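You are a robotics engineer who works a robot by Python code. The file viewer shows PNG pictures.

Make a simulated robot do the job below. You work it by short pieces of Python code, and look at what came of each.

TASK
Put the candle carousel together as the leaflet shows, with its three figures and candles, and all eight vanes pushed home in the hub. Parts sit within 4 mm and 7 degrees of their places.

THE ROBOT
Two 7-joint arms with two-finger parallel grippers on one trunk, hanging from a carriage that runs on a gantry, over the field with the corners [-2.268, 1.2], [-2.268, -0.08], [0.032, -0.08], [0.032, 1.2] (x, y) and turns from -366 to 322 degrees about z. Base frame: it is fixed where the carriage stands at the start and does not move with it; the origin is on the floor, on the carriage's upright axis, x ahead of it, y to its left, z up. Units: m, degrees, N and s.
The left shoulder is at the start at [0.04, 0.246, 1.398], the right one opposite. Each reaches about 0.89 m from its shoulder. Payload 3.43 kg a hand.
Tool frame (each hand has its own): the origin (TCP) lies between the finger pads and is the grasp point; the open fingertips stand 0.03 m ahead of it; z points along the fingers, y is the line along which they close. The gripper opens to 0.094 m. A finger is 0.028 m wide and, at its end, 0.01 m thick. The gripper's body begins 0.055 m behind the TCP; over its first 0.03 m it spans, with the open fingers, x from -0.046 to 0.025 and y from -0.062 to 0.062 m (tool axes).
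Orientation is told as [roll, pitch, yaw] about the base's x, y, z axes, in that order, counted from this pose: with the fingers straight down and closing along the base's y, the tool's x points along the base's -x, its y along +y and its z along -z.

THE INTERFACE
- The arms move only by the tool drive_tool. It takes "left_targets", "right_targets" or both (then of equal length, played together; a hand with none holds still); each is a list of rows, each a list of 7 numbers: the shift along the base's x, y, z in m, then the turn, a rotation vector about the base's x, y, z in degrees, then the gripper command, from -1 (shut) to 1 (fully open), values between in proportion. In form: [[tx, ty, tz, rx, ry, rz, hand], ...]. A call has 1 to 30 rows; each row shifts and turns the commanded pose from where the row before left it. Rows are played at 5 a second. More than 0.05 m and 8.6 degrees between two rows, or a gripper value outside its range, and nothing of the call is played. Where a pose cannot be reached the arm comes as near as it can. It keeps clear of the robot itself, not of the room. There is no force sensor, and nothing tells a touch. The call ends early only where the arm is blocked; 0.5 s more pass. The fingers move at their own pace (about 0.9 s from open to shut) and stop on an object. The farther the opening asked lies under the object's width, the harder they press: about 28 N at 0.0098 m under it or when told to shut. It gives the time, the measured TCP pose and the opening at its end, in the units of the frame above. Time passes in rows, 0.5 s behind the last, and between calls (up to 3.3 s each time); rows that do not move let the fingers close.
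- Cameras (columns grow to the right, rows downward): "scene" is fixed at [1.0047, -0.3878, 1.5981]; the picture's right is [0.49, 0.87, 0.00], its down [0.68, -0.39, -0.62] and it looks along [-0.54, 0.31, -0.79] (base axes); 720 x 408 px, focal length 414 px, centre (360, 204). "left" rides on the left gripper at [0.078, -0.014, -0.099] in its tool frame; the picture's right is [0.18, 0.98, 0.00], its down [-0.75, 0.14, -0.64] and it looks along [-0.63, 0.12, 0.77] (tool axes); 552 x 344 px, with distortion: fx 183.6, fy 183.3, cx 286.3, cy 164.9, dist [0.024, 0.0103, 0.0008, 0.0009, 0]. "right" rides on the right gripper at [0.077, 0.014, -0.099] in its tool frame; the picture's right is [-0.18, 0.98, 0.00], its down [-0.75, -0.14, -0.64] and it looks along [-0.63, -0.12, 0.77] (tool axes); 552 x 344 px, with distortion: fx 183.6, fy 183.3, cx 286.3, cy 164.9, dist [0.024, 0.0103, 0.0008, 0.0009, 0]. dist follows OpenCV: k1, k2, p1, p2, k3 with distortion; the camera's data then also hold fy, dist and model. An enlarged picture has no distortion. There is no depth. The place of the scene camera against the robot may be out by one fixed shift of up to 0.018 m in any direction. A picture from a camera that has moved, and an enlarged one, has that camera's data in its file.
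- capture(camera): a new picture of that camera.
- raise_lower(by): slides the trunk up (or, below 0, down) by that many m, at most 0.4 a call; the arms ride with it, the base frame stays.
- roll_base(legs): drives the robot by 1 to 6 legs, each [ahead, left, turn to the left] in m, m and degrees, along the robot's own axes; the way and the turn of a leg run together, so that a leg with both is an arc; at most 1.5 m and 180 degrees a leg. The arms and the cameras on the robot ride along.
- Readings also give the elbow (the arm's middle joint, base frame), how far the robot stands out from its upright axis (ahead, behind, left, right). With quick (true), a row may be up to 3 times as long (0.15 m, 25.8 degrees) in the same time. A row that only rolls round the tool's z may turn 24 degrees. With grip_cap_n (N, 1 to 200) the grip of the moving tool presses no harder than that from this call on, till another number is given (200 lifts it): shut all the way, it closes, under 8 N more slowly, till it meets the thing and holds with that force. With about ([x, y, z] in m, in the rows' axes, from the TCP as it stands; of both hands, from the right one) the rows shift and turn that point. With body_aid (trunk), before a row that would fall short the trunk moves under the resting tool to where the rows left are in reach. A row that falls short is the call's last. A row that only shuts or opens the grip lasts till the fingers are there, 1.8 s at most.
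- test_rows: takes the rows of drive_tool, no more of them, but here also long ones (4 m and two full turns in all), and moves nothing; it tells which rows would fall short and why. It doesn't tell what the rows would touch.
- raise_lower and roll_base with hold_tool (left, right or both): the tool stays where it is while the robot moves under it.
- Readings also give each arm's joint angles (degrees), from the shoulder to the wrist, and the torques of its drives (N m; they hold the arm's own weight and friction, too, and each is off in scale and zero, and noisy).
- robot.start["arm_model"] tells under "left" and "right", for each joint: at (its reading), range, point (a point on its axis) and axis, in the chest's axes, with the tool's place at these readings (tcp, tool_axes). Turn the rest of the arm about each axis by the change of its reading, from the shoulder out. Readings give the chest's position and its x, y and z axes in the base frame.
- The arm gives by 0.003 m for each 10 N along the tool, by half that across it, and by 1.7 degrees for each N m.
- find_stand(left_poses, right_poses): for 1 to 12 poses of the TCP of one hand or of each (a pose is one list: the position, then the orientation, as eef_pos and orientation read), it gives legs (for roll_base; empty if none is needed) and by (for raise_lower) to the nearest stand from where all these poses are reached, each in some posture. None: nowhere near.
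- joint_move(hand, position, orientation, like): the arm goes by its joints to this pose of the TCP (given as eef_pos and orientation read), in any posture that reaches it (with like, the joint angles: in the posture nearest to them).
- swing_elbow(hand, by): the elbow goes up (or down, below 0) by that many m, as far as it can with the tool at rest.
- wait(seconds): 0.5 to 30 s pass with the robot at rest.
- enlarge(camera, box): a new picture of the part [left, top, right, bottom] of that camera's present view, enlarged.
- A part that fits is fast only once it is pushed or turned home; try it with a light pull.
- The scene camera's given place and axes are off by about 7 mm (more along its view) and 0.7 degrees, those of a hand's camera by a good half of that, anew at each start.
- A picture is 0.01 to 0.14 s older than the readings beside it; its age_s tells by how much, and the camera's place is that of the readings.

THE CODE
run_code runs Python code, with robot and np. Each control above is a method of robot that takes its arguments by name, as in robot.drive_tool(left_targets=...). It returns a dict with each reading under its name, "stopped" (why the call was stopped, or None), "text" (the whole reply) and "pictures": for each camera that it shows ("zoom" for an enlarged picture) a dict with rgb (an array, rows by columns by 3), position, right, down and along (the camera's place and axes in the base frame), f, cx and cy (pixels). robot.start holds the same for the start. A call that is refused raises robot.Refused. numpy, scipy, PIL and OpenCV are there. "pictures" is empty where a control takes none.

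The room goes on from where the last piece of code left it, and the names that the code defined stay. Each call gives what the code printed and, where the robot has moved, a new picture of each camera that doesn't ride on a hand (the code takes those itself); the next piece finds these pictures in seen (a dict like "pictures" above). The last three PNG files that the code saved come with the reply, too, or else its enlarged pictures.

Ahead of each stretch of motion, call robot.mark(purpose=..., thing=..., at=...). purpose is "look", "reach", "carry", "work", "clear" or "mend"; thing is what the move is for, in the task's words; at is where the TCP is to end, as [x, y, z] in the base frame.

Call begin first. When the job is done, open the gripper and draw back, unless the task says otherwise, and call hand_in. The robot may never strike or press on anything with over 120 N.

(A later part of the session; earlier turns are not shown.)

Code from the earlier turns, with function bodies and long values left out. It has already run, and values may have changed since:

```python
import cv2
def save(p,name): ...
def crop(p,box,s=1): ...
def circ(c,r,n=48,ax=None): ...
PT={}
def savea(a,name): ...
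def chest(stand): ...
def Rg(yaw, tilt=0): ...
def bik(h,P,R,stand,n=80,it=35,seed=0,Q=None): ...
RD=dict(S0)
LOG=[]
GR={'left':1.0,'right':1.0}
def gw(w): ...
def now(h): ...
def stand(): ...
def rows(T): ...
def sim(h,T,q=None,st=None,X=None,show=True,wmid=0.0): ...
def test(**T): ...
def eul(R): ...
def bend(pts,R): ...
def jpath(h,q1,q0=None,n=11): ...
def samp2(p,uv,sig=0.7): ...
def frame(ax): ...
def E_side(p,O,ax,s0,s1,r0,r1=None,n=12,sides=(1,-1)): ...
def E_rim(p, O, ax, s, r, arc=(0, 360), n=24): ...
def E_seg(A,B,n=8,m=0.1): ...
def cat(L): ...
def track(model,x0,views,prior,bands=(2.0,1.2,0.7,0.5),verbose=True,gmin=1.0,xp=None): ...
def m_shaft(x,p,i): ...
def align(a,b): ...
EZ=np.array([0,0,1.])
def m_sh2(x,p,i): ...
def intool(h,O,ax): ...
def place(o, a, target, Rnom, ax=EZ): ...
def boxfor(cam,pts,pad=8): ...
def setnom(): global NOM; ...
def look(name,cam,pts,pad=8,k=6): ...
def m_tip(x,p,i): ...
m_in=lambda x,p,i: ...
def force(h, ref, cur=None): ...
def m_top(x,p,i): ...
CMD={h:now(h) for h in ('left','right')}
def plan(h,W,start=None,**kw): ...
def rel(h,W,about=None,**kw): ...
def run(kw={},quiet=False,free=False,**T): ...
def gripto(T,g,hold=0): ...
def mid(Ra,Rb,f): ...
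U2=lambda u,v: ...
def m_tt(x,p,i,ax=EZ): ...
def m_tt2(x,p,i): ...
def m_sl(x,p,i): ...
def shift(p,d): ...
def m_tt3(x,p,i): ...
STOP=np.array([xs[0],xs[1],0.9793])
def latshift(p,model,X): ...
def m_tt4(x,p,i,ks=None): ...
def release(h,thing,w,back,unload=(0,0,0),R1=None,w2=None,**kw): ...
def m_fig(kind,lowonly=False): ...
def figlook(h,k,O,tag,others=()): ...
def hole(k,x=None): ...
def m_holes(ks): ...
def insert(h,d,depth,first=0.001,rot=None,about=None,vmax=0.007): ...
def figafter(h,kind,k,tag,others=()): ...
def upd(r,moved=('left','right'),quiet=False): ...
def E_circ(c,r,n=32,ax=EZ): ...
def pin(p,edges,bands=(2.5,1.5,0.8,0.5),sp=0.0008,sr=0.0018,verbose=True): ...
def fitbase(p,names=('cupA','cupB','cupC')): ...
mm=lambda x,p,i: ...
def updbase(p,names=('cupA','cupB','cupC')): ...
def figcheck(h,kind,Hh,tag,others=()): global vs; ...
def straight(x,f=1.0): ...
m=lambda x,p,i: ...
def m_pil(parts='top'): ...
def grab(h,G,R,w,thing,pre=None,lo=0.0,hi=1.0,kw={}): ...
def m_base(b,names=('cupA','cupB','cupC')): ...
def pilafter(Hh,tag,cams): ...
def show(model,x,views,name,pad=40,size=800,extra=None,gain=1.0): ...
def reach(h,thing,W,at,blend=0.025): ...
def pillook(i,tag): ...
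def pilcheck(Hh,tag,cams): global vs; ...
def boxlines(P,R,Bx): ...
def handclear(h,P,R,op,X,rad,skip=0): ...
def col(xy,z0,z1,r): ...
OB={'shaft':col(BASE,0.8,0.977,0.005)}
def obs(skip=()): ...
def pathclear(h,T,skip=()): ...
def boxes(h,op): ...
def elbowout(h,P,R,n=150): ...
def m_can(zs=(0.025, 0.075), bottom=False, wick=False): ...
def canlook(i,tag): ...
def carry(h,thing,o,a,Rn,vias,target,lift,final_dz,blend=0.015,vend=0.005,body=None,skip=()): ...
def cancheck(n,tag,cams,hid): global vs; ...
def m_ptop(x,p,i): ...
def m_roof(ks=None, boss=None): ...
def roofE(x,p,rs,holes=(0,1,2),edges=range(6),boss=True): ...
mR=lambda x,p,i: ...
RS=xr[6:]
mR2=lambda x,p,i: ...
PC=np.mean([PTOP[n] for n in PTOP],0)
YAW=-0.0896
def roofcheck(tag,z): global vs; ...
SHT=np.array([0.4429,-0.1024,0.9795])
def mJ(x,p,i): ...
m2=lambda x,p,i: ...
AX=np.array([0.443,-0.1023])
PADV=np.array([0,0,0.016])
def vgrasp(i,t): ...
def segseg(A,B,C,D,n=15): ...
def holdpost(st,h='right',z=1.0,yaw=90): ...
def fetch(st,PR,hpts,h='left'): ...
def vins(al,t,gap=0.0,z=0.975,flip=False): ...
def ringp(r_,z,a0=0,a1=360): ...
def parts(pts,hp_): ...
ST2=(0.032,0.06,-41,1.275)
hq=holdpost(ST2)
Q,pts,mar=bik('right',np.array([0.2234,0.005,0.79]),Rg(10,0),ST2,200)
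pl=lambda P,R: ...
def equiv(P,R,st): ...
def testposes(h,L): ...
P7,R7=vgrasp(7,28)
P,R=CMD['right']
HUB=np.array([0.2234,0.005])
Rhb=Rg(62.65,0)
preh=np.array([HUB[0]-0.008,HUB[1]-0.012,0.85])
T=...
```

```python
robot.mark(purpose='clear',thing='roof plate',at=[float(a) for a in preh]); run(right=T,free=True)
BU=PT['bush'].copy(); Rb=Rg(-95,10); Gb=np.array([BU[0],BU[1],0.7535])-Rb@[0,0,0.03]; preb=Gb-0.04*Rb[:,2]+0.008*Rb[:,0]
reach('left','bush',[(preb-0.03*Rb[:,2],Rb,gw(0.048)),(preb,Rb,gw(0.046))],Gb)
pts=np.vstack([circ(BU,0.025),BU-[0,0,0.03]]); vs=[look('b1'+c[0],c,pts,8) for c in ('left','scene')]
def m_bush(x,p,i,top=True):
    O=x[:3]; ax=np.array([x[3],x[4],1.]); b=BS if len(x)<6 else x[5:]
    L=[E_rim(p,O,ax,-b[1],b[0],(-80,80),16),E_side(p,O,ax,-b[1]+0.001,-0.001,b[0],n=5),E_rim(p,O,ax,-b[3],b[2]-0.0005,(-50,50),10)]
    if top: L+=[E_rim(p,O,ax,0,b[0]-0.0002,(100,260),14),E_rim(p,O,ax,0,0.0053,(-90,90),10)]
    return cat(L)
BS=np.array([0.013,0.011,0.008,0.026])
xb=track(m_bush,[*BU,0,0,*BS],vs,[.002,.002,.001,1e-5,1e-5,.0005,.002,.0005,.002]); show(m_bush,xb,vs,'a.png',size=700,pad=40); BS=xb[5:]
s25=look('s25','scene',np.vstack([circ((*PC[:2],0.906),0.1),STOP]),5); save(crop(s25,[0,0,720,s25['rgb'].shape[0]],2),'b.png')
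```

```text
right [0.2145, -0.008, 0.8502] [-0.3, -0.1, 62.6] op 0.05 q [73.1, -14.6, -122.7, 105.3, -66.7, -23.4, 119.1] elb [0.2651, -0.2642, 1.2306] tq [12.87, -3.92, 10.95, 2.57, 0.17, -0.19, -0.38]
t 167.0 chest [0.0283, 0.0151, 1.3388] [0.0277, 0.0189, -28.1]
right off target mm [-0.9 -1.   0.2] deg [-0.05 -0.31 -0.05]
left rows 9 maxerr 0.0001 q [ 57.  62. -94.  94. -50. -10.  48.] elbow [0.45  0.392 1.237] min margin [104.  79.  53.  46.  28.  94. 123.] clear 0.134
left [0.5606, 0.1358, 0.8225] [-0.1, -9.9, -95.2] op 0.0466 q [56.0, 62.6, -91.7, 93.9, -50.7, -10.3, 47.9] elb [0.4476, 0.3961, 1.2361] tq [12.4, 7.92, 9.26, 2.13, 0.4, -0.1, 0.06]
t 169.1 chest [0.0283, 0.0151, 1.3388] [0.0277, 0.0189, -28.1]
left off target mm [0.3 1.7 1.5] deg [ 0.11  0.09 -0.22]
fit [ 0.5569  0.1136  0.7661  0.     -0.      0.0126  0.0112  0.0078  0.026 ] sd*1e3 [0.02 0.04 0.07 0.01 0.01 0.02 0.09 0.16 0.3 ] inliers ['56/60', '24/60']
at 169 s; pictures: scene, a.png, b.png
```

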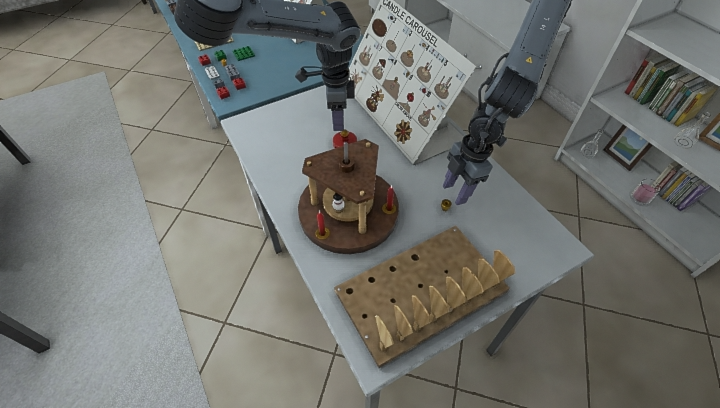

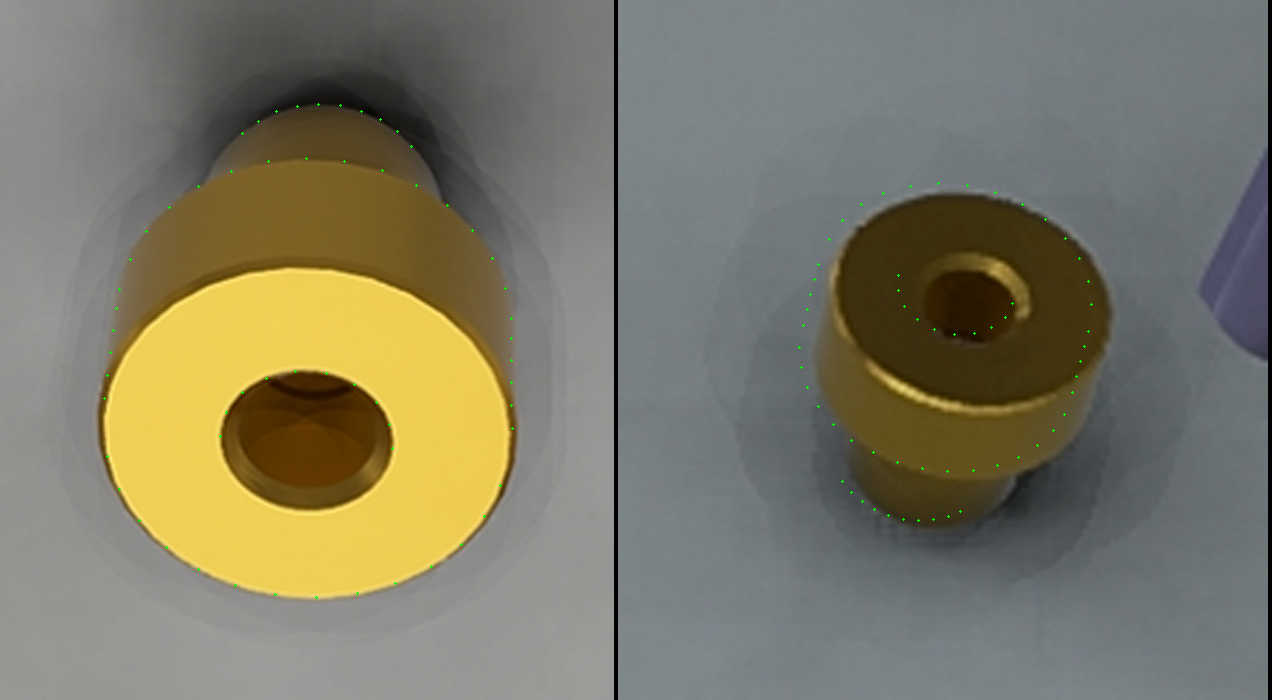

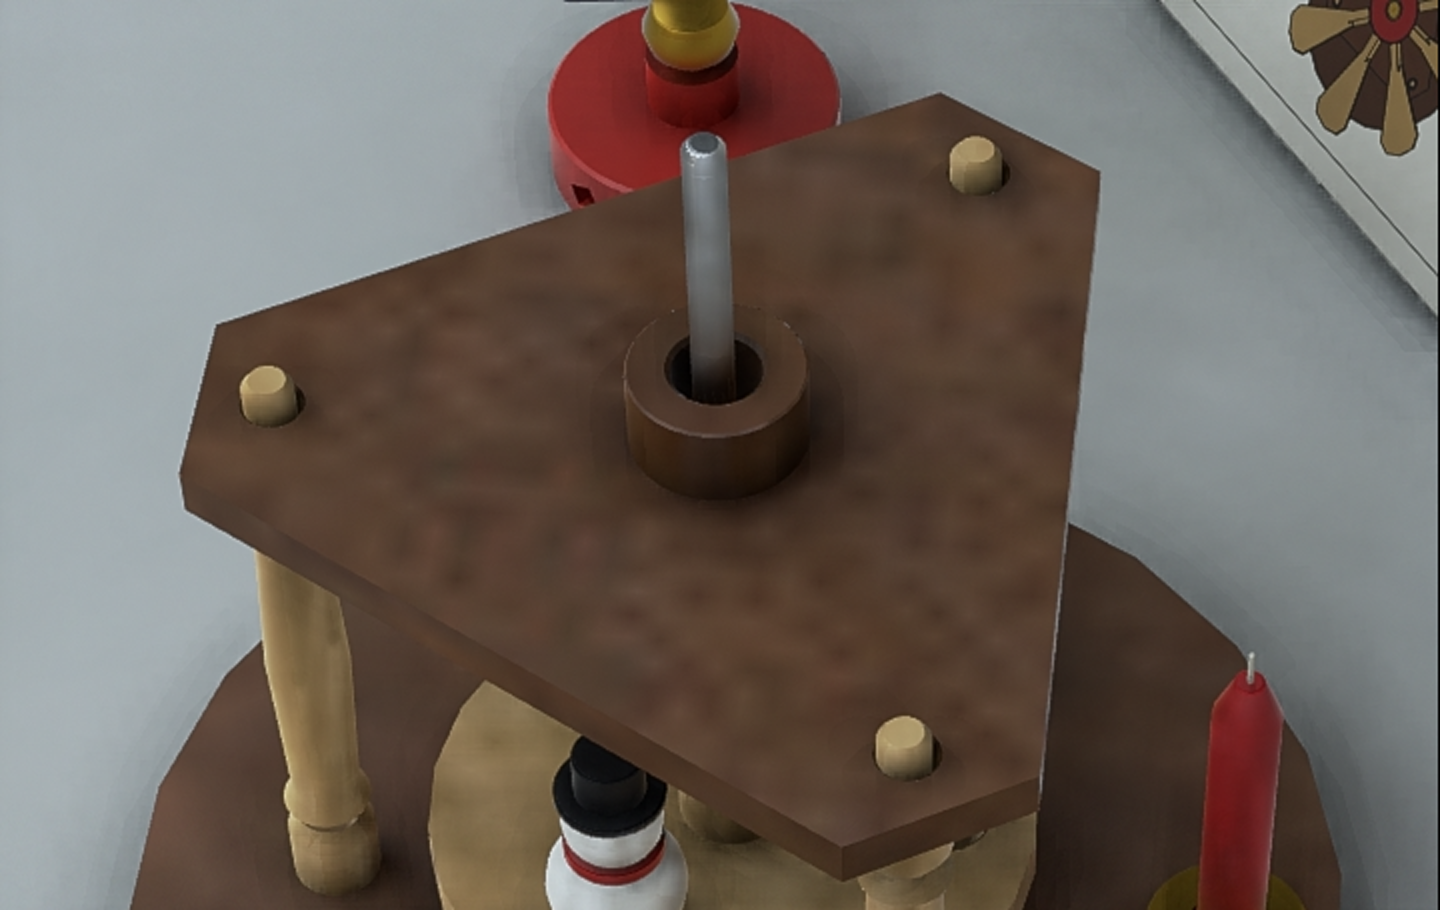

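```python
import inspect
print(BS, BU, HUB, SHT, RS, PADV, {k:(np.array(v[0]).shape if isinstance(v,tuple) else type(v)) for k,v in OB.items()})
print(CMD, GR)
print({k:v for k,v in RD.items() if k not in('pictures','text')})
```

```text
[0.0127 0.0112 0.0078 0.026 ] [0.5585 0.1142 0.766 ] [0.2234 0.005 ] [ 0.4429 -0.1024  0.9795] [0.0997 0.1917 0.084  0.0058 0.0166 0.0174 0.0089 0.01  ] [0.    0.    0.016] {'shaft': <class 'numpy.ndarray'>, 'hA': <class 'numpy.ndarray'>, 'hB': <class 'numpy.ndarray'>, 'hC': <class 'numpy.ndarray'>, 'fig0': <class 'numpy.ndarray'>, 'fig1': <class 'numpy.ndarray'>, 'fig2': <class 'numpy.ndarray'>, 'leaf': <class 'numpy.ndarray'>, 'hub': <class 'numpy.ndarray'>, 'cupC': <class 'numpy.ndarray'>, 'v0': <class 'numpy.ndarray'>, 'v1': <class 'numpy.ndarray'>, 'v2': <class 'numpy.ndarray'>, 'v3': <class 'numpy.ndarray'>, 'v4': <class 'numpy.ndarray'>, 'v5': <class 'numpy.ndarray'>, 'v6': <class 'numpy.ndarray'>, 'v7': <class 'numpy.ndarray'>, 'cupA': <class 'numpy.ndarray'>, 'cupB': <class 'numpy.ndarray'>, 'roof': <class 'numpy.ndarray'>}
{'left': (array([0.5604, 0.1346, 0.8215]), array([[ 0.0869,  0.9961, -0.0158],
       [ 0.9811, -0.0883, -0.1724],
       [-0.1731, -0.0005, -0.9849]])), 'right': (array([ 0.2151, -0.0073,  0.8501]), array([[-0.4597, -0.8881,  0.0016],
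       [-0.8881,  0.4597, -0.0003],
       [-0.0005, -0.0016, -1.    ]]))} {'left': -0.021276595744680882, 'right': 0.06382978723404253}
{'stopped': None, 'clock': 169.1, 'left_eef_pos': [0.5606, 0.1358, 0.8225], 'left_orientation': [-0.1, -9.9, -95.2], 'left_opening': 0.0466, 'left_joint angles': [56.0, 62.6, -91.7, 93.9, -50.7, -10.3, 47.9], 'left_joint torques': [12.4, 7.92, 9.26, 2.13, 0.4, -0.1, 0.06], 'left_elbow': [0.4476, 0.3961, 1.2361], 'right_eef_pos': [0.2146, -0.0077, 0.85], 'right_orientation': [-0.3, -0.1, 62.4], 'right_opening': 0.05, 'right_joint angles': [73.1, -14.6, -122.7, 105.2, -66.7, -23.3, 119.1], 'right_joint torques': [12.79, -4.18, 11.21, 2.79, 0.13, -0.11, -0.43], 'right_elbow': [0.2651, -0.2642, 1.2306], 'trunk travel left (down, up)': [-0.491, 0.29], 'robot x, y, heading': [0.0277, 0.0189, -28.1], 'stands out': [0.463, 0.094, 0.602, 0.316], 'chest position': [0.0283, 0.0151, 1.3388], 'chest axes': [[0.8815, -0.4722, 0.0], [0.4722, 0.8815, 0.0], [0.0001, 0.0, 1.0]], 'arm_model': {'left': {'at': [14.76, -6.78, -24.39, 98.84, 0.15, -115.05, 25.11], 'range': [[-66.0, 170.0], [-23.0, 147.0], [-147.0, 147.0], [2.0, 144.0], [-84.0, 84.0], [-115.0, 115.0], [-172.0, 172.0]], 'point': [[0.04, 0.1732, 0.0], [0.04, 0.2462, 0.0], [0.0657, 0.2342, -0.0976], [0.1528, 0.1933, -0.3166], [0.3967, 0.0782, -0.2251], [0.4608, 0.0481, -0.192], [0.4608, 0.0481, -0.247]], 'axis': [[0.0, -1.0, 0.0], [0.967, 0.0, 0.2547], [-0.2529, 0.1181, 0.9602], [-0.4267, -0.9044, -0.0012], [-0.3834, 0.1797, 0.9059], [-0.4245, -0.9054, 0.0], [-0.0001, 0.0, 1.0]], 'slides': [False, False, False, False, False, False, False], 'tcp': [0.4608, 0.0481, -0.382], 'tool_axes': [[-1.0, 0.0001, -0.0001], [0.0001, 1.0, 0.0], [0.0001, 0.0, -1.0]]}, 'right': {'at': [54.31, 59.34, -64.22, 88.74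, -83.65, -17.22, 114.36], 'range': [[-66.0, 170.0], [-23.0, 147.0], [-147.0, 147.0], [2.0, 144.0], [-84.0, 84.0], [-115.0, 115.0], [-172.0, 172.0]], 'point': [[0.04, -0.1732, 0.0], [0.04, -0.2462, 0.0], [0.0821, -0.3336, -0.0302], [0.2079, -0.5233, -0.1039], [0.4727, -0.4259, -0.1429], [0.4632, -0.4048, -0.2175], [0.4632, -0.4049, -0.2725]], 'axis': [[0.0, -1.0, 0.0], [-0.5834, 0.0, -0.8122], [0.4142, -0.8602, -0.2975], [0.2215, -0.2218, 0.9496], [0.3947, -0.8701, -0.2953], [0.9107, 0.413, 0.0005], [0.0008, -0.0006, -1.0]], 'slides': [False, False, False, False, False, False, False], 'tcp': [0.4633, -0.4049, -0.4075], 'tool_axes': [[-1.0, -0.0006, -0.0008], [-0.0006, 1.0, -0.0006], [0.0008, -0.0006, -1.0]]}}, "left joints allow a turn about the tool's z of": [230.0, -130.0], "right joints allow a turn about the tool's z of": [60.0, -290.0]}
at 169 s; pictures: none, as the robot has not moved
```

```python
p=robot.capture(camera='scene')['pictures']['scene']; savea(cv2.resize(p['rgb'],None,fx=2,fy=2,interpolation=cv2.INTER_CUBIC),'a.png')
p=robot.capture(camera='left')['pictures']['left']; savea(cv2.resize(p['rgb'],None,fx=2,fy=2,interpolation=cv2.INTER_CUBIC),'b.png')
p=robot.capture(camera='right')['pictures']['right']; savea(cv2.resize(p['rgb'],None,fx=2,fy=2,interpolation=cv2.INTER_CUBIC),'c.png')
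```

```text
at 169 s; pictures: a.png, b.png, c.png
```

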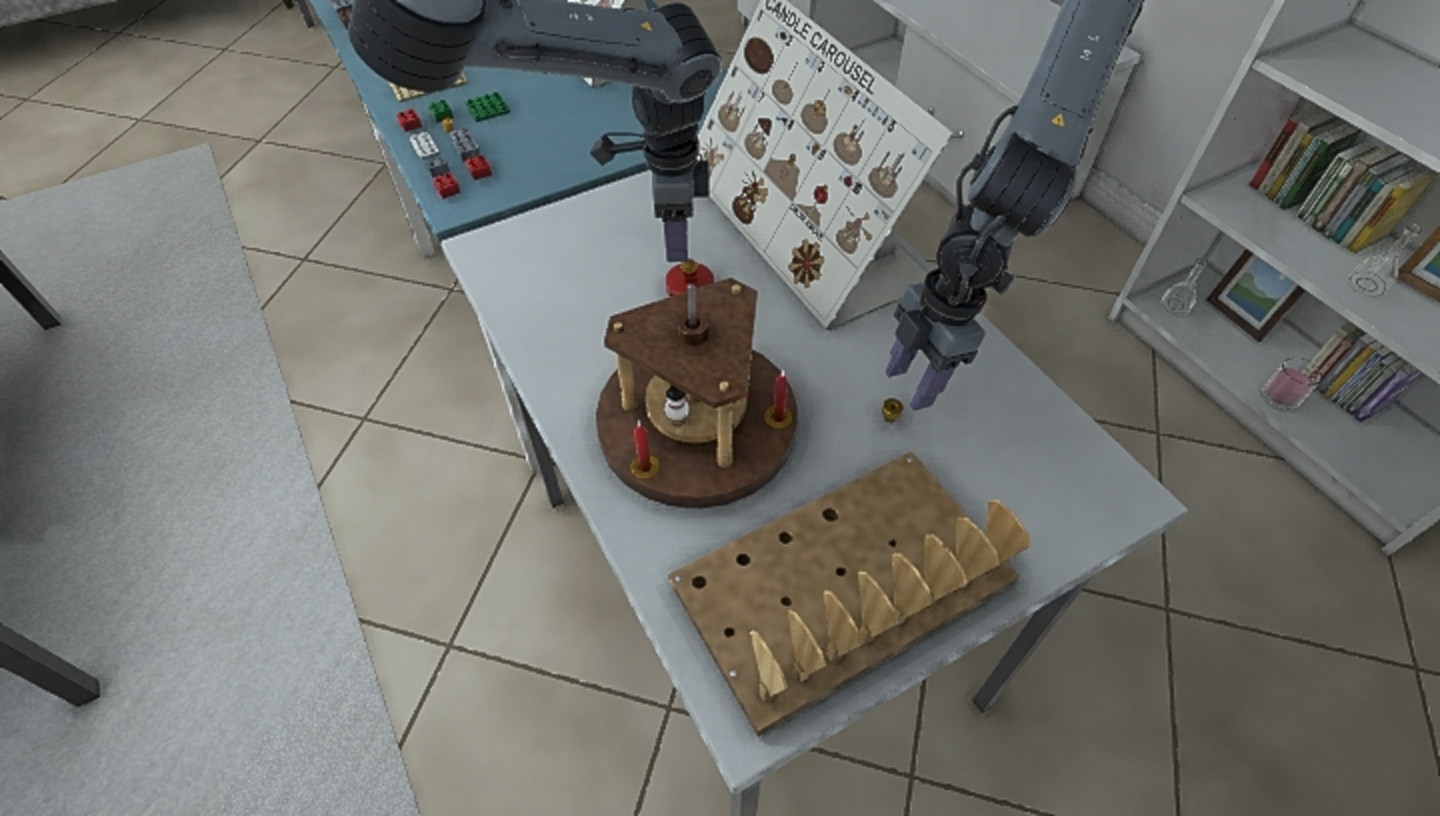

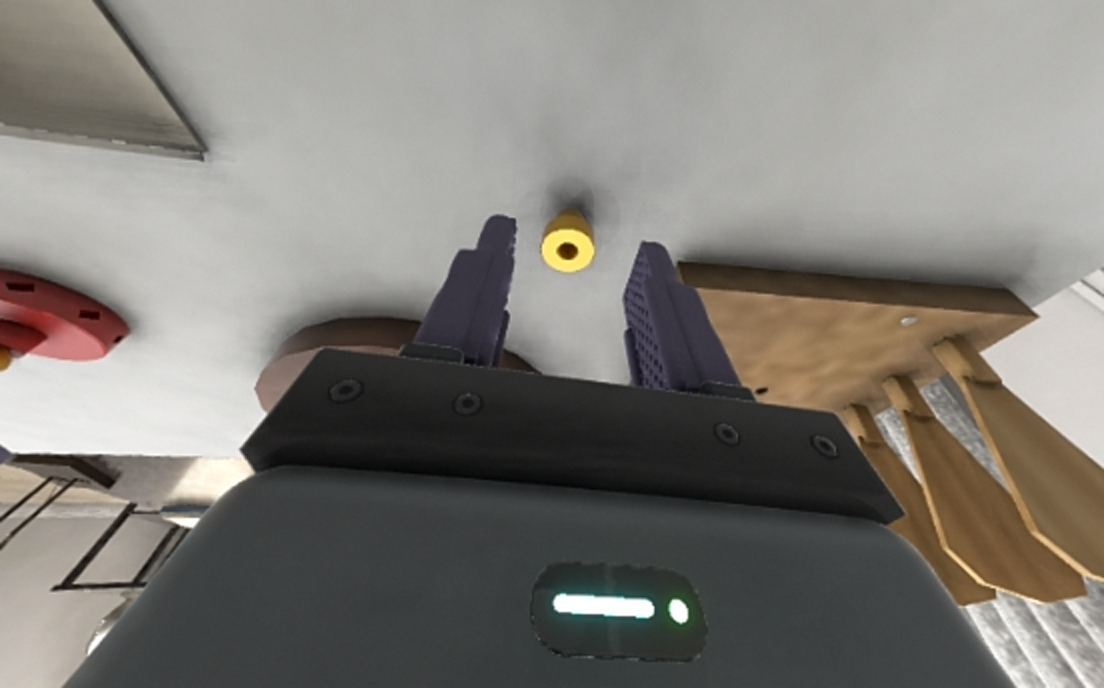

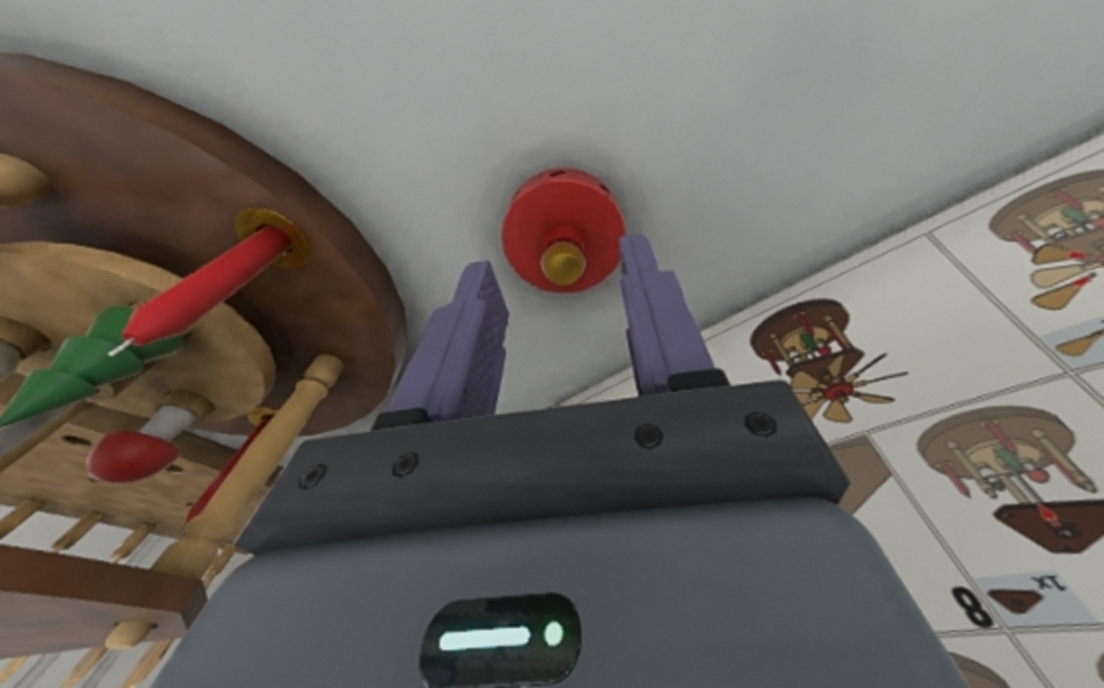

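```python
Rb=Rg(-95,10)
Gb=np.array([BU[0]-0.0012,BU[1]-0.0003,0.7570])-Rb@np.array([0,0,0.03])
print(Gb)
grab('left',Gb,Rb,0.036,'bush',lo=0.02,hi=0.027)
pl=look('bu1','left',circ(BU-[0,0,0.013],0.025),pad=12)
ps=look('bu1s','scene',circ(BU-[0,0,0.013],0.04),pad=12)
x=track(lambda x,p,i:m_bush(x,p,i),[*BU,0,0],[pl],[.002,.002,.0005,.02,.02])
show(lambda x,p,i:m_bush(x,p,i),x,[pl,ps],'a.png',pad=80)
print(now('left'))
```

```text
[0.5578 0.1191 0.7865]
left [0.5594, 0.1176, 0.7869] [-0.2, -9.9, -95.2] op 0.0233 q [55.1, 57.4, -94.7, 88.3, -46.9, -10.2, 47.5] elb [0.4576, 0.3726, 1.217] tq [13.2, 6.74, 9.03, 1.89, 0.38, 0.01, 0.18]
t 170.9 chest [0.0291, 0.0157, 1.3365] [0.0277, 0.0189, -28.1]
left off target mm [ 1.6 -1.5  0.4] deg [ 0.12  0.19 -0.23]
fit [0.5595 0.1134 0.7649 0.0039 0.0015] sd*1e3 [0.02 0.09 0.11 2.26 1.72] inliers ['43/60']
(array([0.5594, 0.1176, 0.7869]), array([[ 0.0893,  0.9958, -0.0191],
       [ 0.9811, -0.0912, -0.1709],
       [-0.1719, -0.0034, -0.9851]]))
at 171 s; pictures: scene, a.png
```

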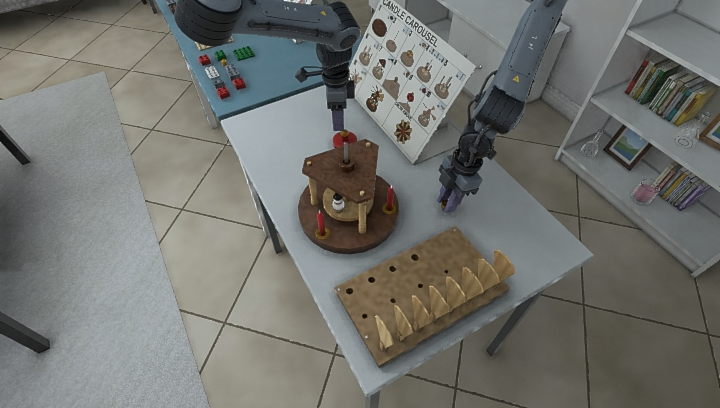

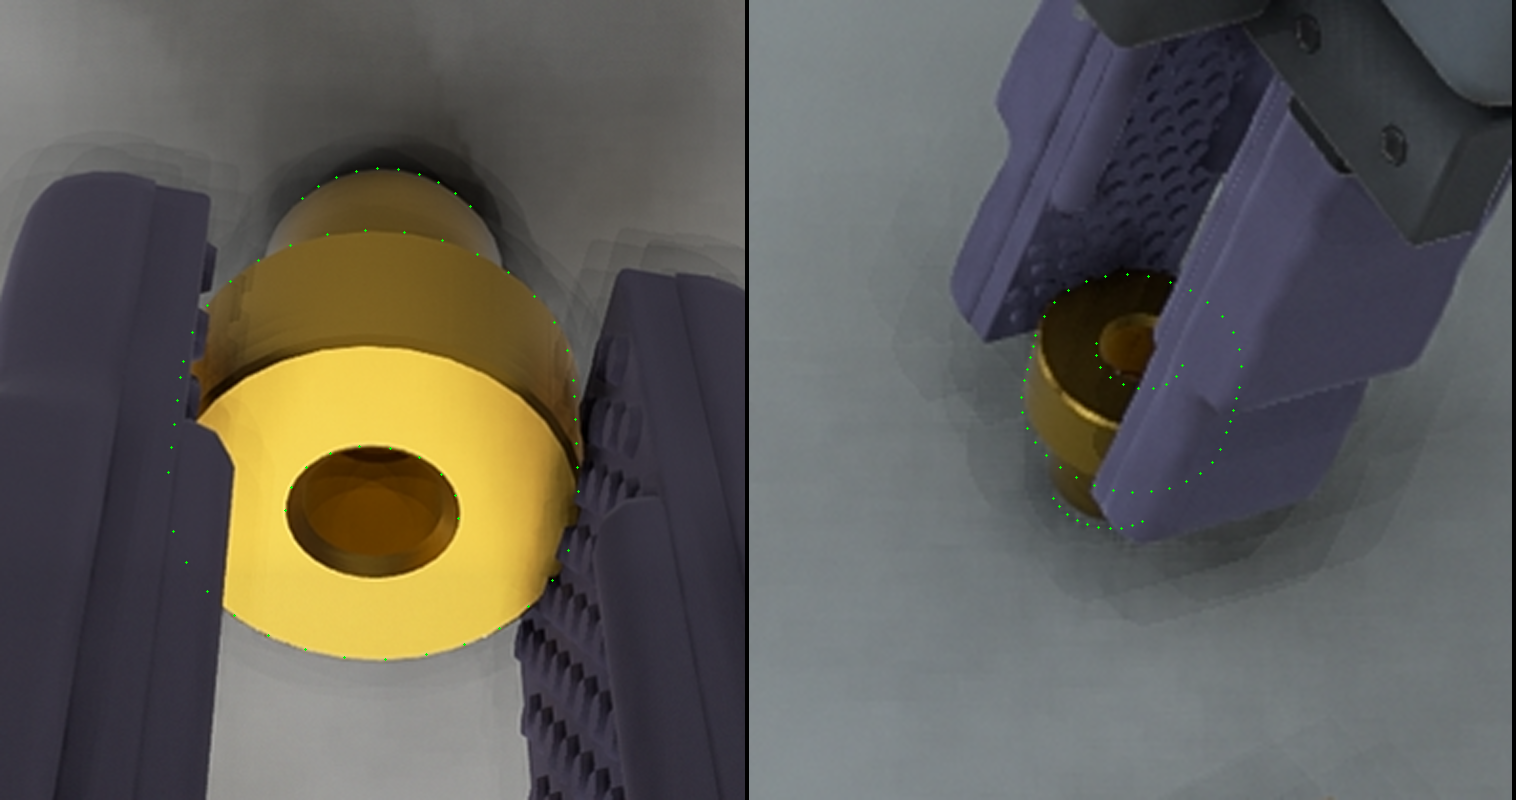

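```python
ob,ab=intool('left',x[:3],[x[3]*0.3,x[4]*0.3,1]); print(ob,ab)
tg=np.array([SHT[0],SHT[1],SHT[2]+0.026+0.005])
carry('left','bush',ob,ab,Rg(-95,10),[[0.535,0.07,0.95],[0.46,-0.075,1.035],tg+[0,0,0.02]],tg,[0,0,0.04],-0.075,body=np.array([[0,0,-0.005,0.014],[0,0,-0.018,0.009]]),skip=('shaft',))
pl=look('bu2','left',np.vstack([circ(tg,0.02),circ([*AX,0.92],0.025)]),pad=12)
ps=look('bu2s','scene',np.vstack([circ(tg,0.02),circ([*AX,0.92],0.025)]),pad=12)
P,R=now('left'); xb=np.array([*(P+R@ob),*((R@ab)[:2])])
show(lambda x,p,i:cat([m_bush(x,p,i),m_top(np.array([*SHT,0,0]),p,i)]),xb,[pl,ps],'a.png',pad=30)
```

```text
[-0.0003  0.0006  0.0224] [-0.1714 -0.0023 -0.9852]
[0.558 0.115 0.765] [0.558 0.115 0.774] [0.558 0.115 0.797] [0.554 0.106 0.833] [0.548 0.095 0.87 ] [0.542 0.083 0.907] [0.536 0.071 0.943] [0.521 0.043 0.966] [0.505 0.013 0.984] [ 0.49  -0.017  1.001] [ 0.477 -0.042  1.016] [ 0.466 -0.064  1.028] [ 0.455 -0.082  1.033] [ 0.446 -0.097  1.031] [ 0.443 -0.102  1.021] [ 0.443 -0.102  1.013] [ 0.443 -0.102  1.01 ]
left rows 16 maxerr 0.0001 q [ 81.  35. -86. 115. -82. -10. 102.] elbow [0.518 0.222 1.29 ] min margin [ 87.  58.  53.  26.   0. 103.  69.] clear 0.116
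hand clearance 0.084 box 2 at [ 0.454 -0.037  0.901]
part clearance 0.076
left [0.444, -0.0982, 1.0312] [-0.2, -9.9, -95.0] op 0.0235 q [95.5, 33.8, -104.1, 116.4, -68.5, -3.1, 104.6] elb [0.5177, 0.2165, 1.3539] tq [16.32, 0.04, 10.87, 0.02, 0.38, -0.26, 0.05]
t 174.4 chest [0.0282, 0.0146, 1.3339] [0.0277, 0.0189, -28.1]
left off target mm [ 1.3  0.  -1.3] deg [-0.03  0.07 -0.03]
at 174 s; pictures: scene, a.png
```

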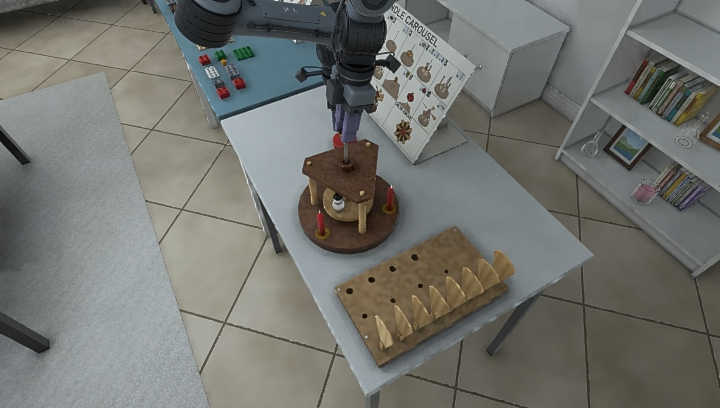

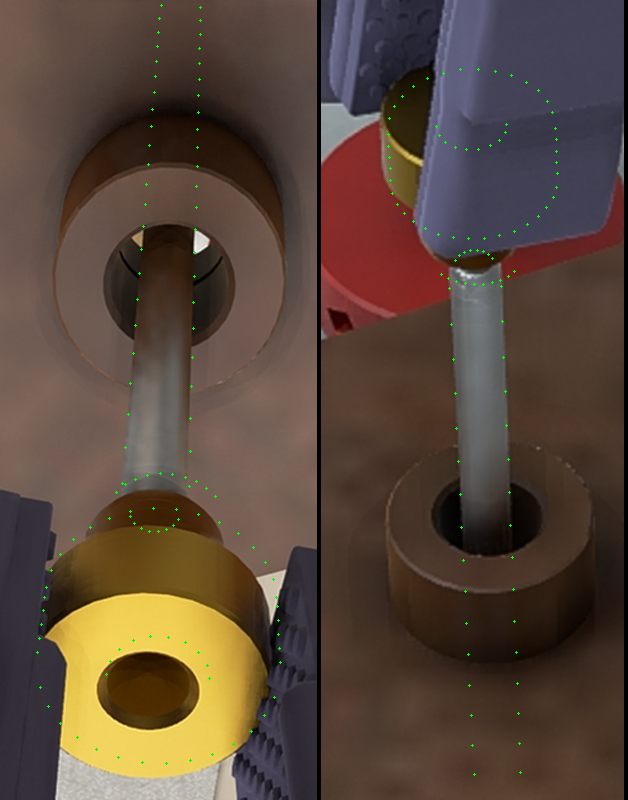

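```python
pl=look('bu2','left',np.vstack([circ(tg,0.024),circ([*AX,0.92],0.025)]),pad=12)
ps=look('bu2s','scene',np.vstack([circ(tg,0.024),circ([*AX,0.92],0.025)]),pad=12)
xb2=track(lambda x,p,i:m_bush(x,p,i),xb,[pl],[.002,.002,.002,.1,.1],bands=(3,2,1.2,0.7,0.5))
print(xb)
show(lambda x,p,i:m_bush(x,p,i),xb2,[pl,ps],'a.png',pad=60)
print(pl['rgb'].shape, ps['rgb'].shape)
savea(cv2.resize(ps['rgb'],None,fx=2,fy=2,interpolation=cv2.INTER_CUBIC),'b.png')
```

```text
fit [ 0.4432 -0.1037  1.0101  0.003   0.0068] sd*1e3 [0.02 0.09 0.12 2.34 1.77] inliers ['43/60']
[ 0.4441 -0.1024  1.0092  0.0012  0.0005]
(756, 551, 3) (425, 719, 3)
at 174 s; pictures: a.png, b.png
```

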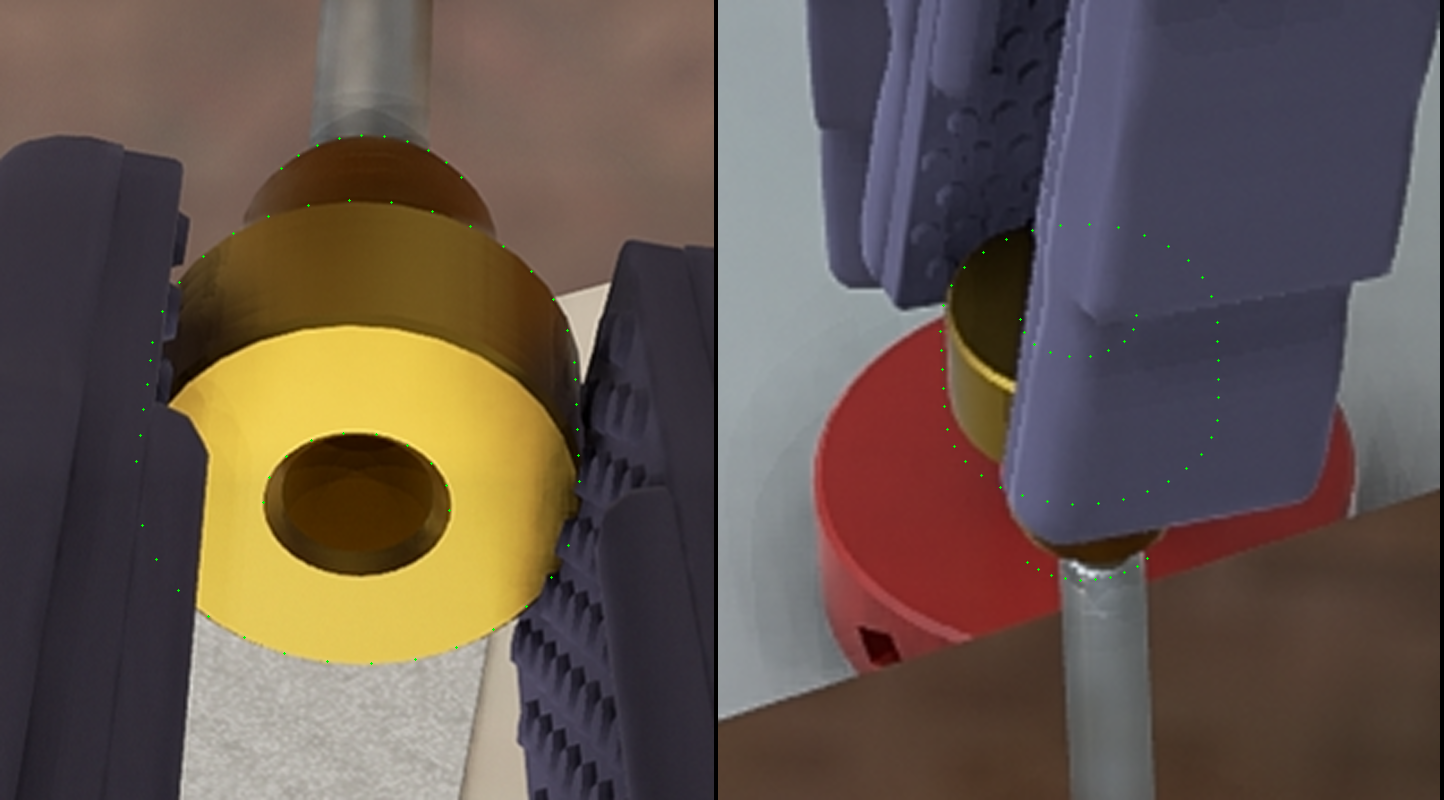

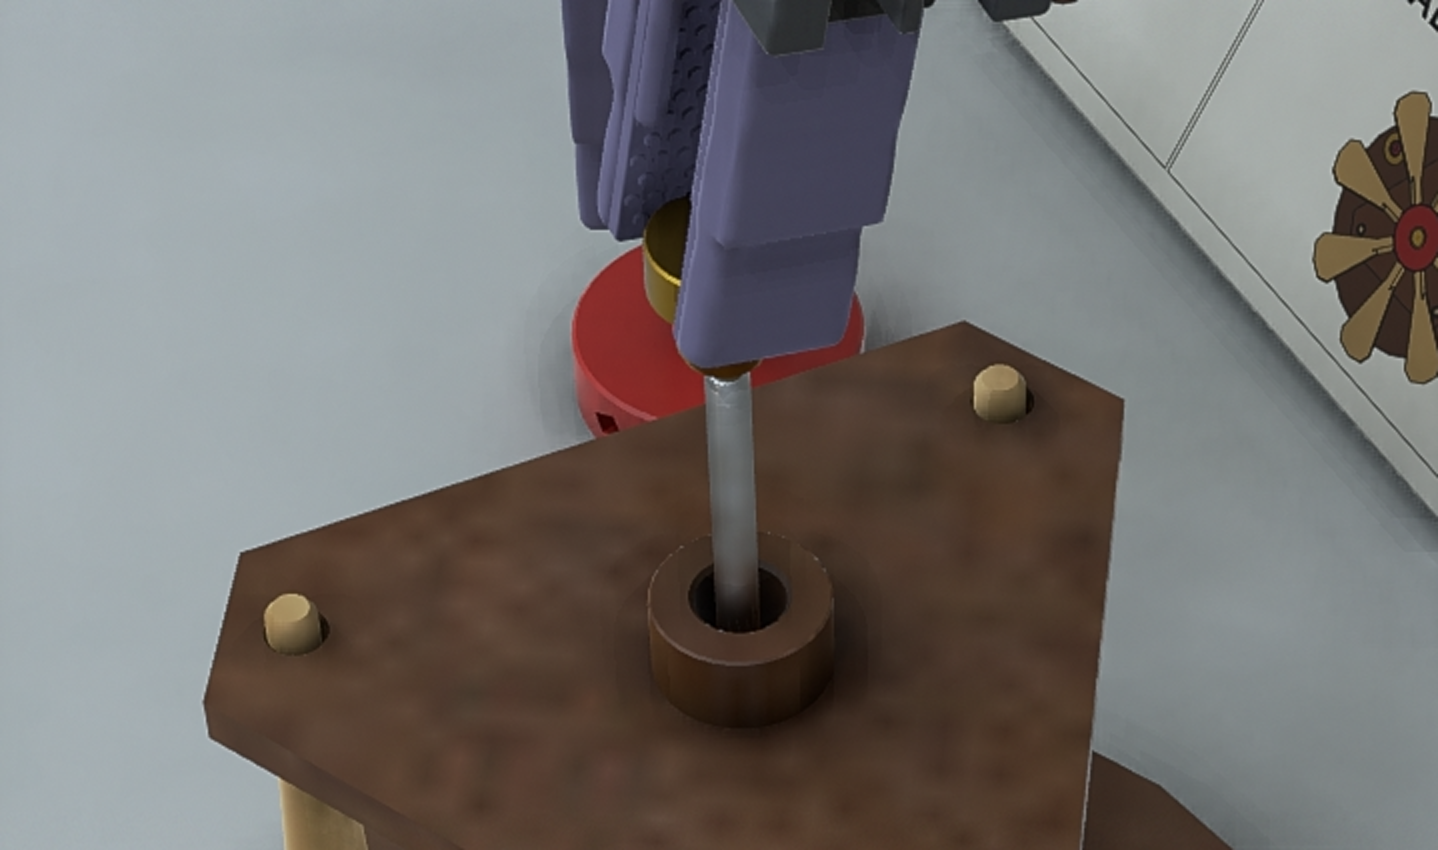

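```python
def e_boss(p,O,rs=RS): return cat([E_rim(p,O,EZ,0,rs[4]-0.0003,(60,300),16),E_rim(p,O,EZ,0,rs[6],(-90,90),12),E_side(p,O,EZ,-0.015,-0.002,rs[4],n=5)])
def e_sh(p,O,ax=EZ,s0=-0.05,s1=-0.008): return E_side(p,O,np.array(ax,float),s0,s1,0.004,n=12)
def shift(p,d):
    q=dict(p); q['position']=p['position']+np.array(d); return q
# x: boss xyz, shaft top xy, cam shift
def mj(x,p,i):
    X,T=cat([e_boss(p,x[:3]),e_sh(p,np.array([x[3],x[4],SHT[2]]),[(x[3]-AX[0])/0.22,(x[4]-AX[1])/0.22,1],s1=-0.004 if i else -0.016)])
    return (X-x[5:8] if i==0 else X),T
xj=track(mj,[0.4435,-0.102,0.9237,SHT[0],SHT[1],0,0,0],[pl,ps],[.002,.002,.0003,.002,.002,.0015,.0015,.0015])
pl2=shift(pl,xj[5:8])
xb3=xb2.copy(); xb3[:3]+=xj[5:8]; print('bush top',xb3, 'bottom',xb3[:3]-0.026*np.array([xb3[3],xb3[4],1]))
show(mj,xj,[pl,ps],'a.png',pad=30)
show(lambda x,p,i:m_bush(x,p,i),xb3,[pl2,ps],'b.png',pad=60)
```

```text
fit [ 0.4434 -0.1023  0.9238  0.4429 -0.1024  0.0002 -0.0003 -0.001 ] sd*1e3 [0.2  0.11 0.24 0.24 0.13 0.2  0.17 0.35] inliers ['47/62', '49/62']
bush top [ 0.4434 -0.104   1.0091  0.003   0.0068] bottom [ 0.4433 -0.1041  0.9831]
at 174 s; pictures: a.png, b.png
```

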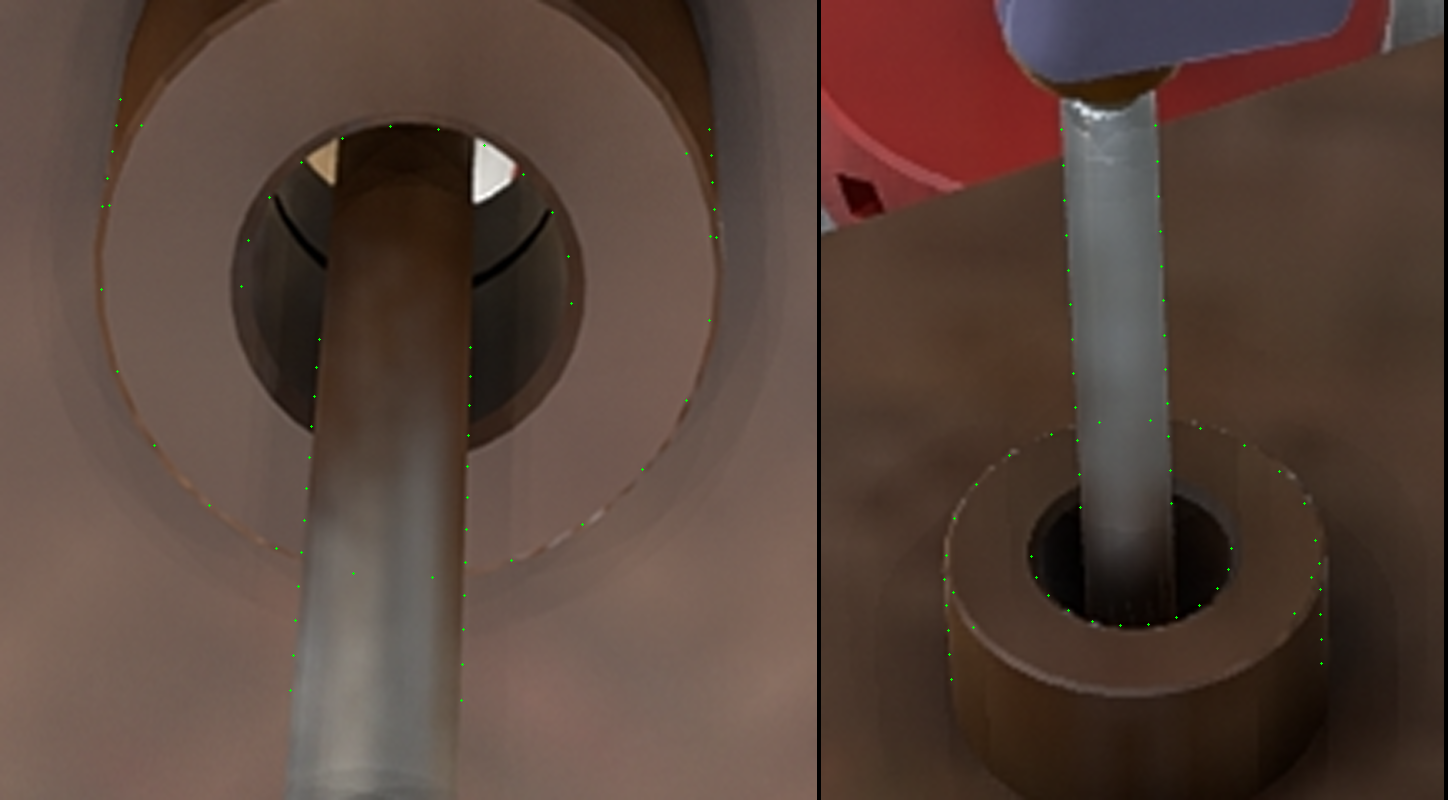

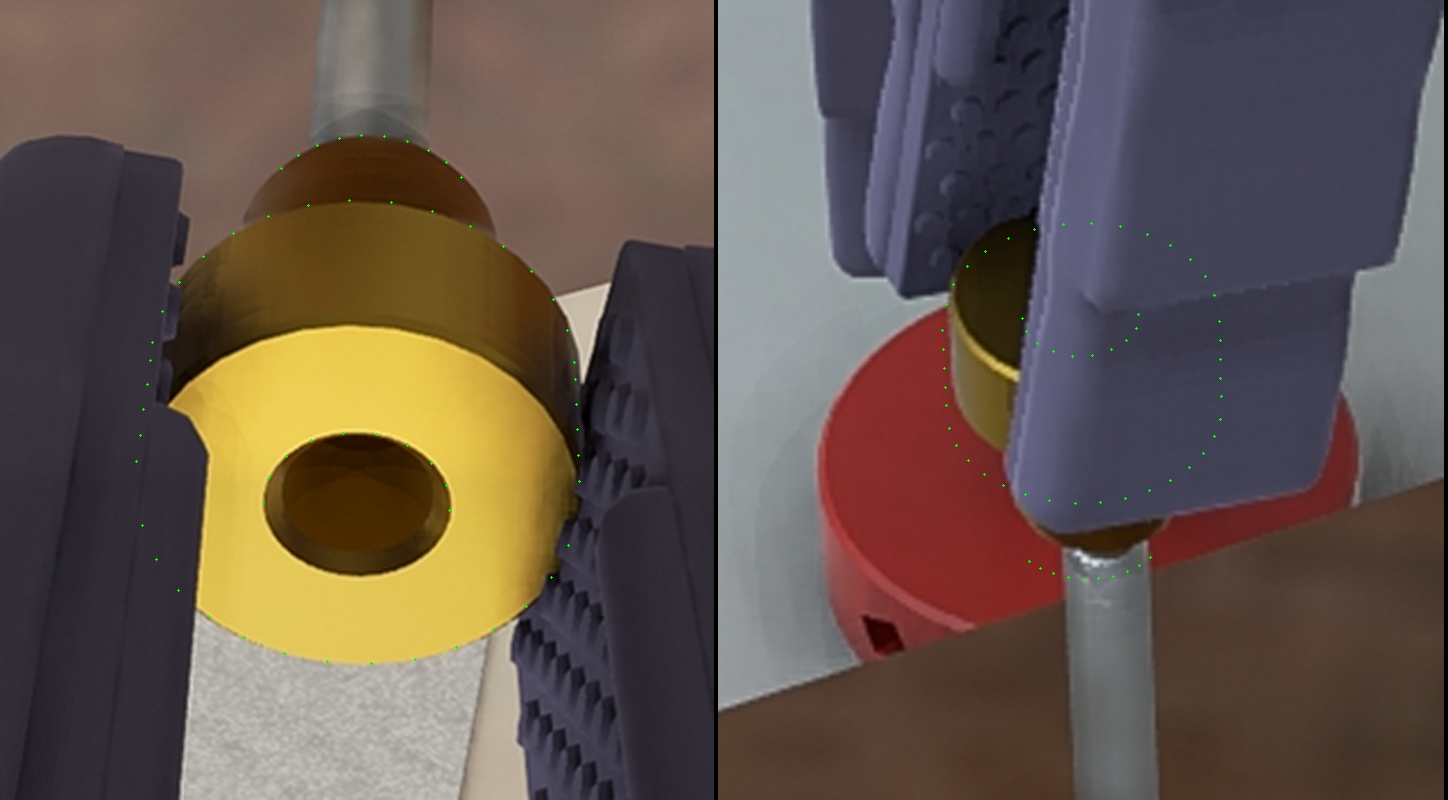

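```python
refb=LOG[-1]
insert('left',[-0.0004,0.0010,0],0.022,first=0.002)
pl=look('bu3','left',np.vstack([circ(tg-[0,0,0.022],0.024),circ([*AX,0.92],0.025)]),pad=12)
ps=look('bu3s','scene',np.vstack([circ(tg,0.024),circ([*AX,0.92],0.025)]),pad=12)
xb4=track(lambda x,p,i:m_bush(x,p,i),xb3+[-0.0004,0.001,-0.021,0,0],[pl],[.002,.002,.002,.1,.1],bands=(3,2,1.2,0.7,0.5))
def mj(x,p,i):
    X,T=cat([e_boss(p,x[:3]),e_sh(p,np.array([x[3],x[4],SHT[2]]),[(x[3]-AX[0])/0.22,(x[4]-AX[1])/0.22,1],s1=-0.026 if i else -0.038)])
    return (X-x[5:8] if i==0 else X),T
xj=track(mj,[0.4435,-0.102,0.9237,SHT[0],SHT[1],0,0,0],[pl,ps],[.002,.002,.0003,.002,.002,.0015,.0015,.0015])
print(xb4[:3]+xj[5:8])
show(lambda x,p,i:cat([m_bush(xb4+[*(xj[5:8]*i),0,0],p,i),mj(xj,p,i)]),xj,[pl,ps],'a.png',pad=30)
```

```text
left [0.4438, -0.0972, 1.0108] [-0.2, -9.8, -95.0] op 0.0235 q [93.1, 33.6, -105.2, 115.3, -67.0, -5.5, 103.3] elb [0.5201, 0.2185, 1.3427] tq [16.78, 0.41, 10.66, 0.79, 0.52, -0.22, 0.1]
t 175.8 chest [0.0282, 0.0146, 1.3339] [0.0277, 0.0189, -28.1]
left off target mm [1.1 0.  0.7] deg [ 0.08  0.04 -0.02]
force [ 0.8 -0.4 -0.8]
fit [ 0.4435 -0.1031  0.9892  0.0025  0.0078] sd*1e3 [0.02 0.1  0.12 2.5  1.95] inliers ['38/60']
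fit [ 0.4436 -0.1022  0.924   0.4431 -0.1025 -0.0002 -0.0004 -0.0013] sd*1e3 [0.24 0.13 0.27 0.3  0.16 0.24 0.17 0.34] inliers ['49/62', '47/62']
[ 0.4432 -0.1035  0.9878]
at 176 s; pictures: scene, a.png
```

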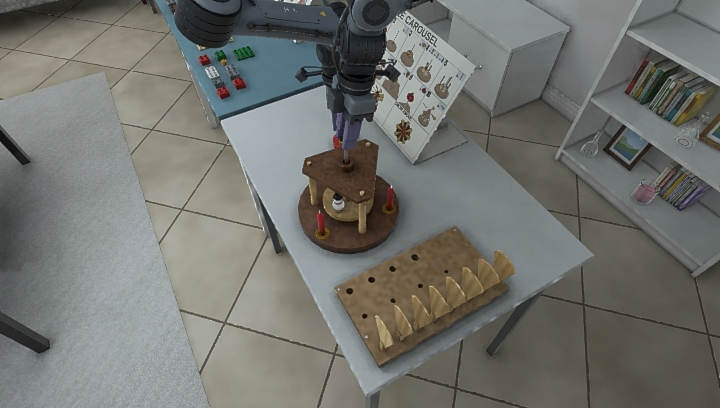

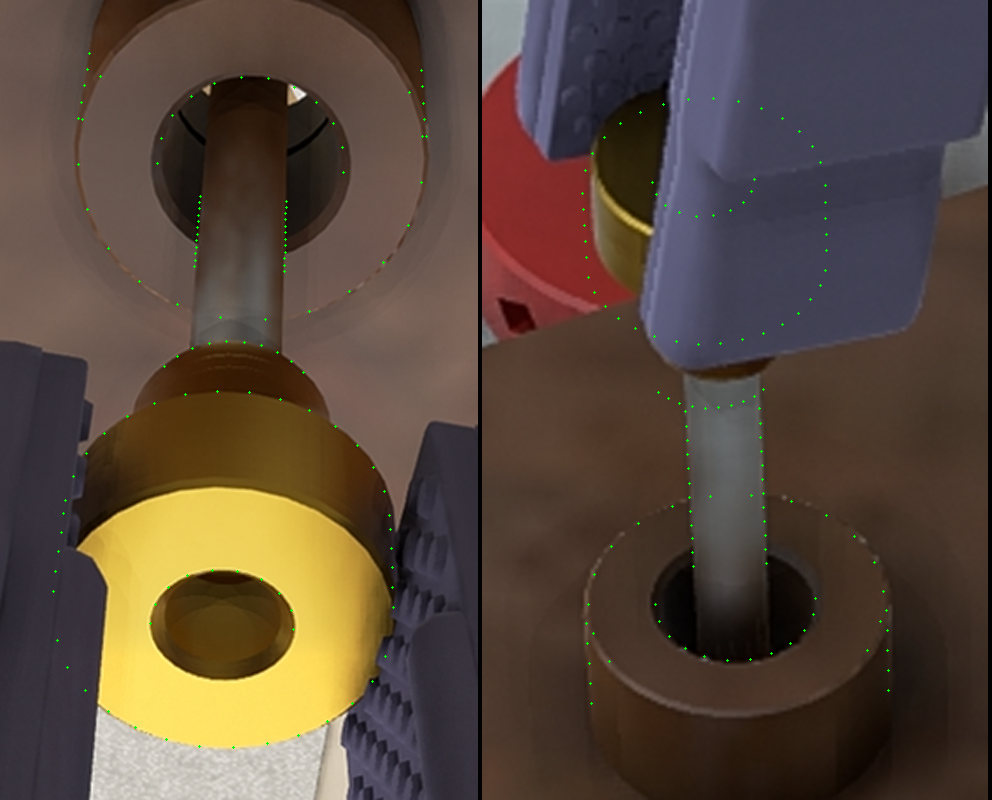

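```python
ref=LOG[-1]
T=rel('left',[([0.0003,0.0004,-0.0575],None)],acc=0.006,vmax=0.014,vend=0.0025,blend=0); print(len(T)); run(left=T); print('force',force('left',ref).round(1))
pl=look('bu4','left',np.vstack([circ([*AX,0.935],0.03),circ([*AX,0.906],0.03),[SHT]]),pad=12)
ps=look('bu4s','scene',np.vstack([circ(tg,0.024),circ([*AX,0.92],0.025)]),pad=12)
xb5=track(lambda x,p,i:m_bush(x,p,i),xb4+[0.0003,0.0004,-0.054,0,0],[pl],[.002,.002,.002,.1,.1],bands=(3,2,1.2,0.7,0.5))
show(lambda x,p,i:cat([m_bush(xb5,p,i),e_boss(p,xj[:3])]),xj,[pl,ps],'a.png',pad=60)
```

```text
9
left [0.4457, -0.0989, 0.9556] [-0.1, -9.9, -95.3] op 0.0235 q [86.9, 32.4, -107.9, 110.7, -62.5, -10.8, 98.6] elb [0.5202, 0.2121, 1.3087] tq [14.17, -0.3, 9.01, -0.07, 0.42, -0.33, 0.09]
t 177.6 chest [0.0284, 0.0146, 1.3341] [0.0277, 0.0189, -28.1]
left off target mm [ 2.7 -2.1  3. ] deg [-0.03 -0.05 -0.31]
force [-0.6  1.6  7.5]
fit [ 0.4446 -0.1026  0.9343 -0.0339 -0.0037] sd*1e3 [0.03 0.12 0.16 3.4  2.52] inliers ['35/60']
at 178 s; pictures: scene, a.png
```

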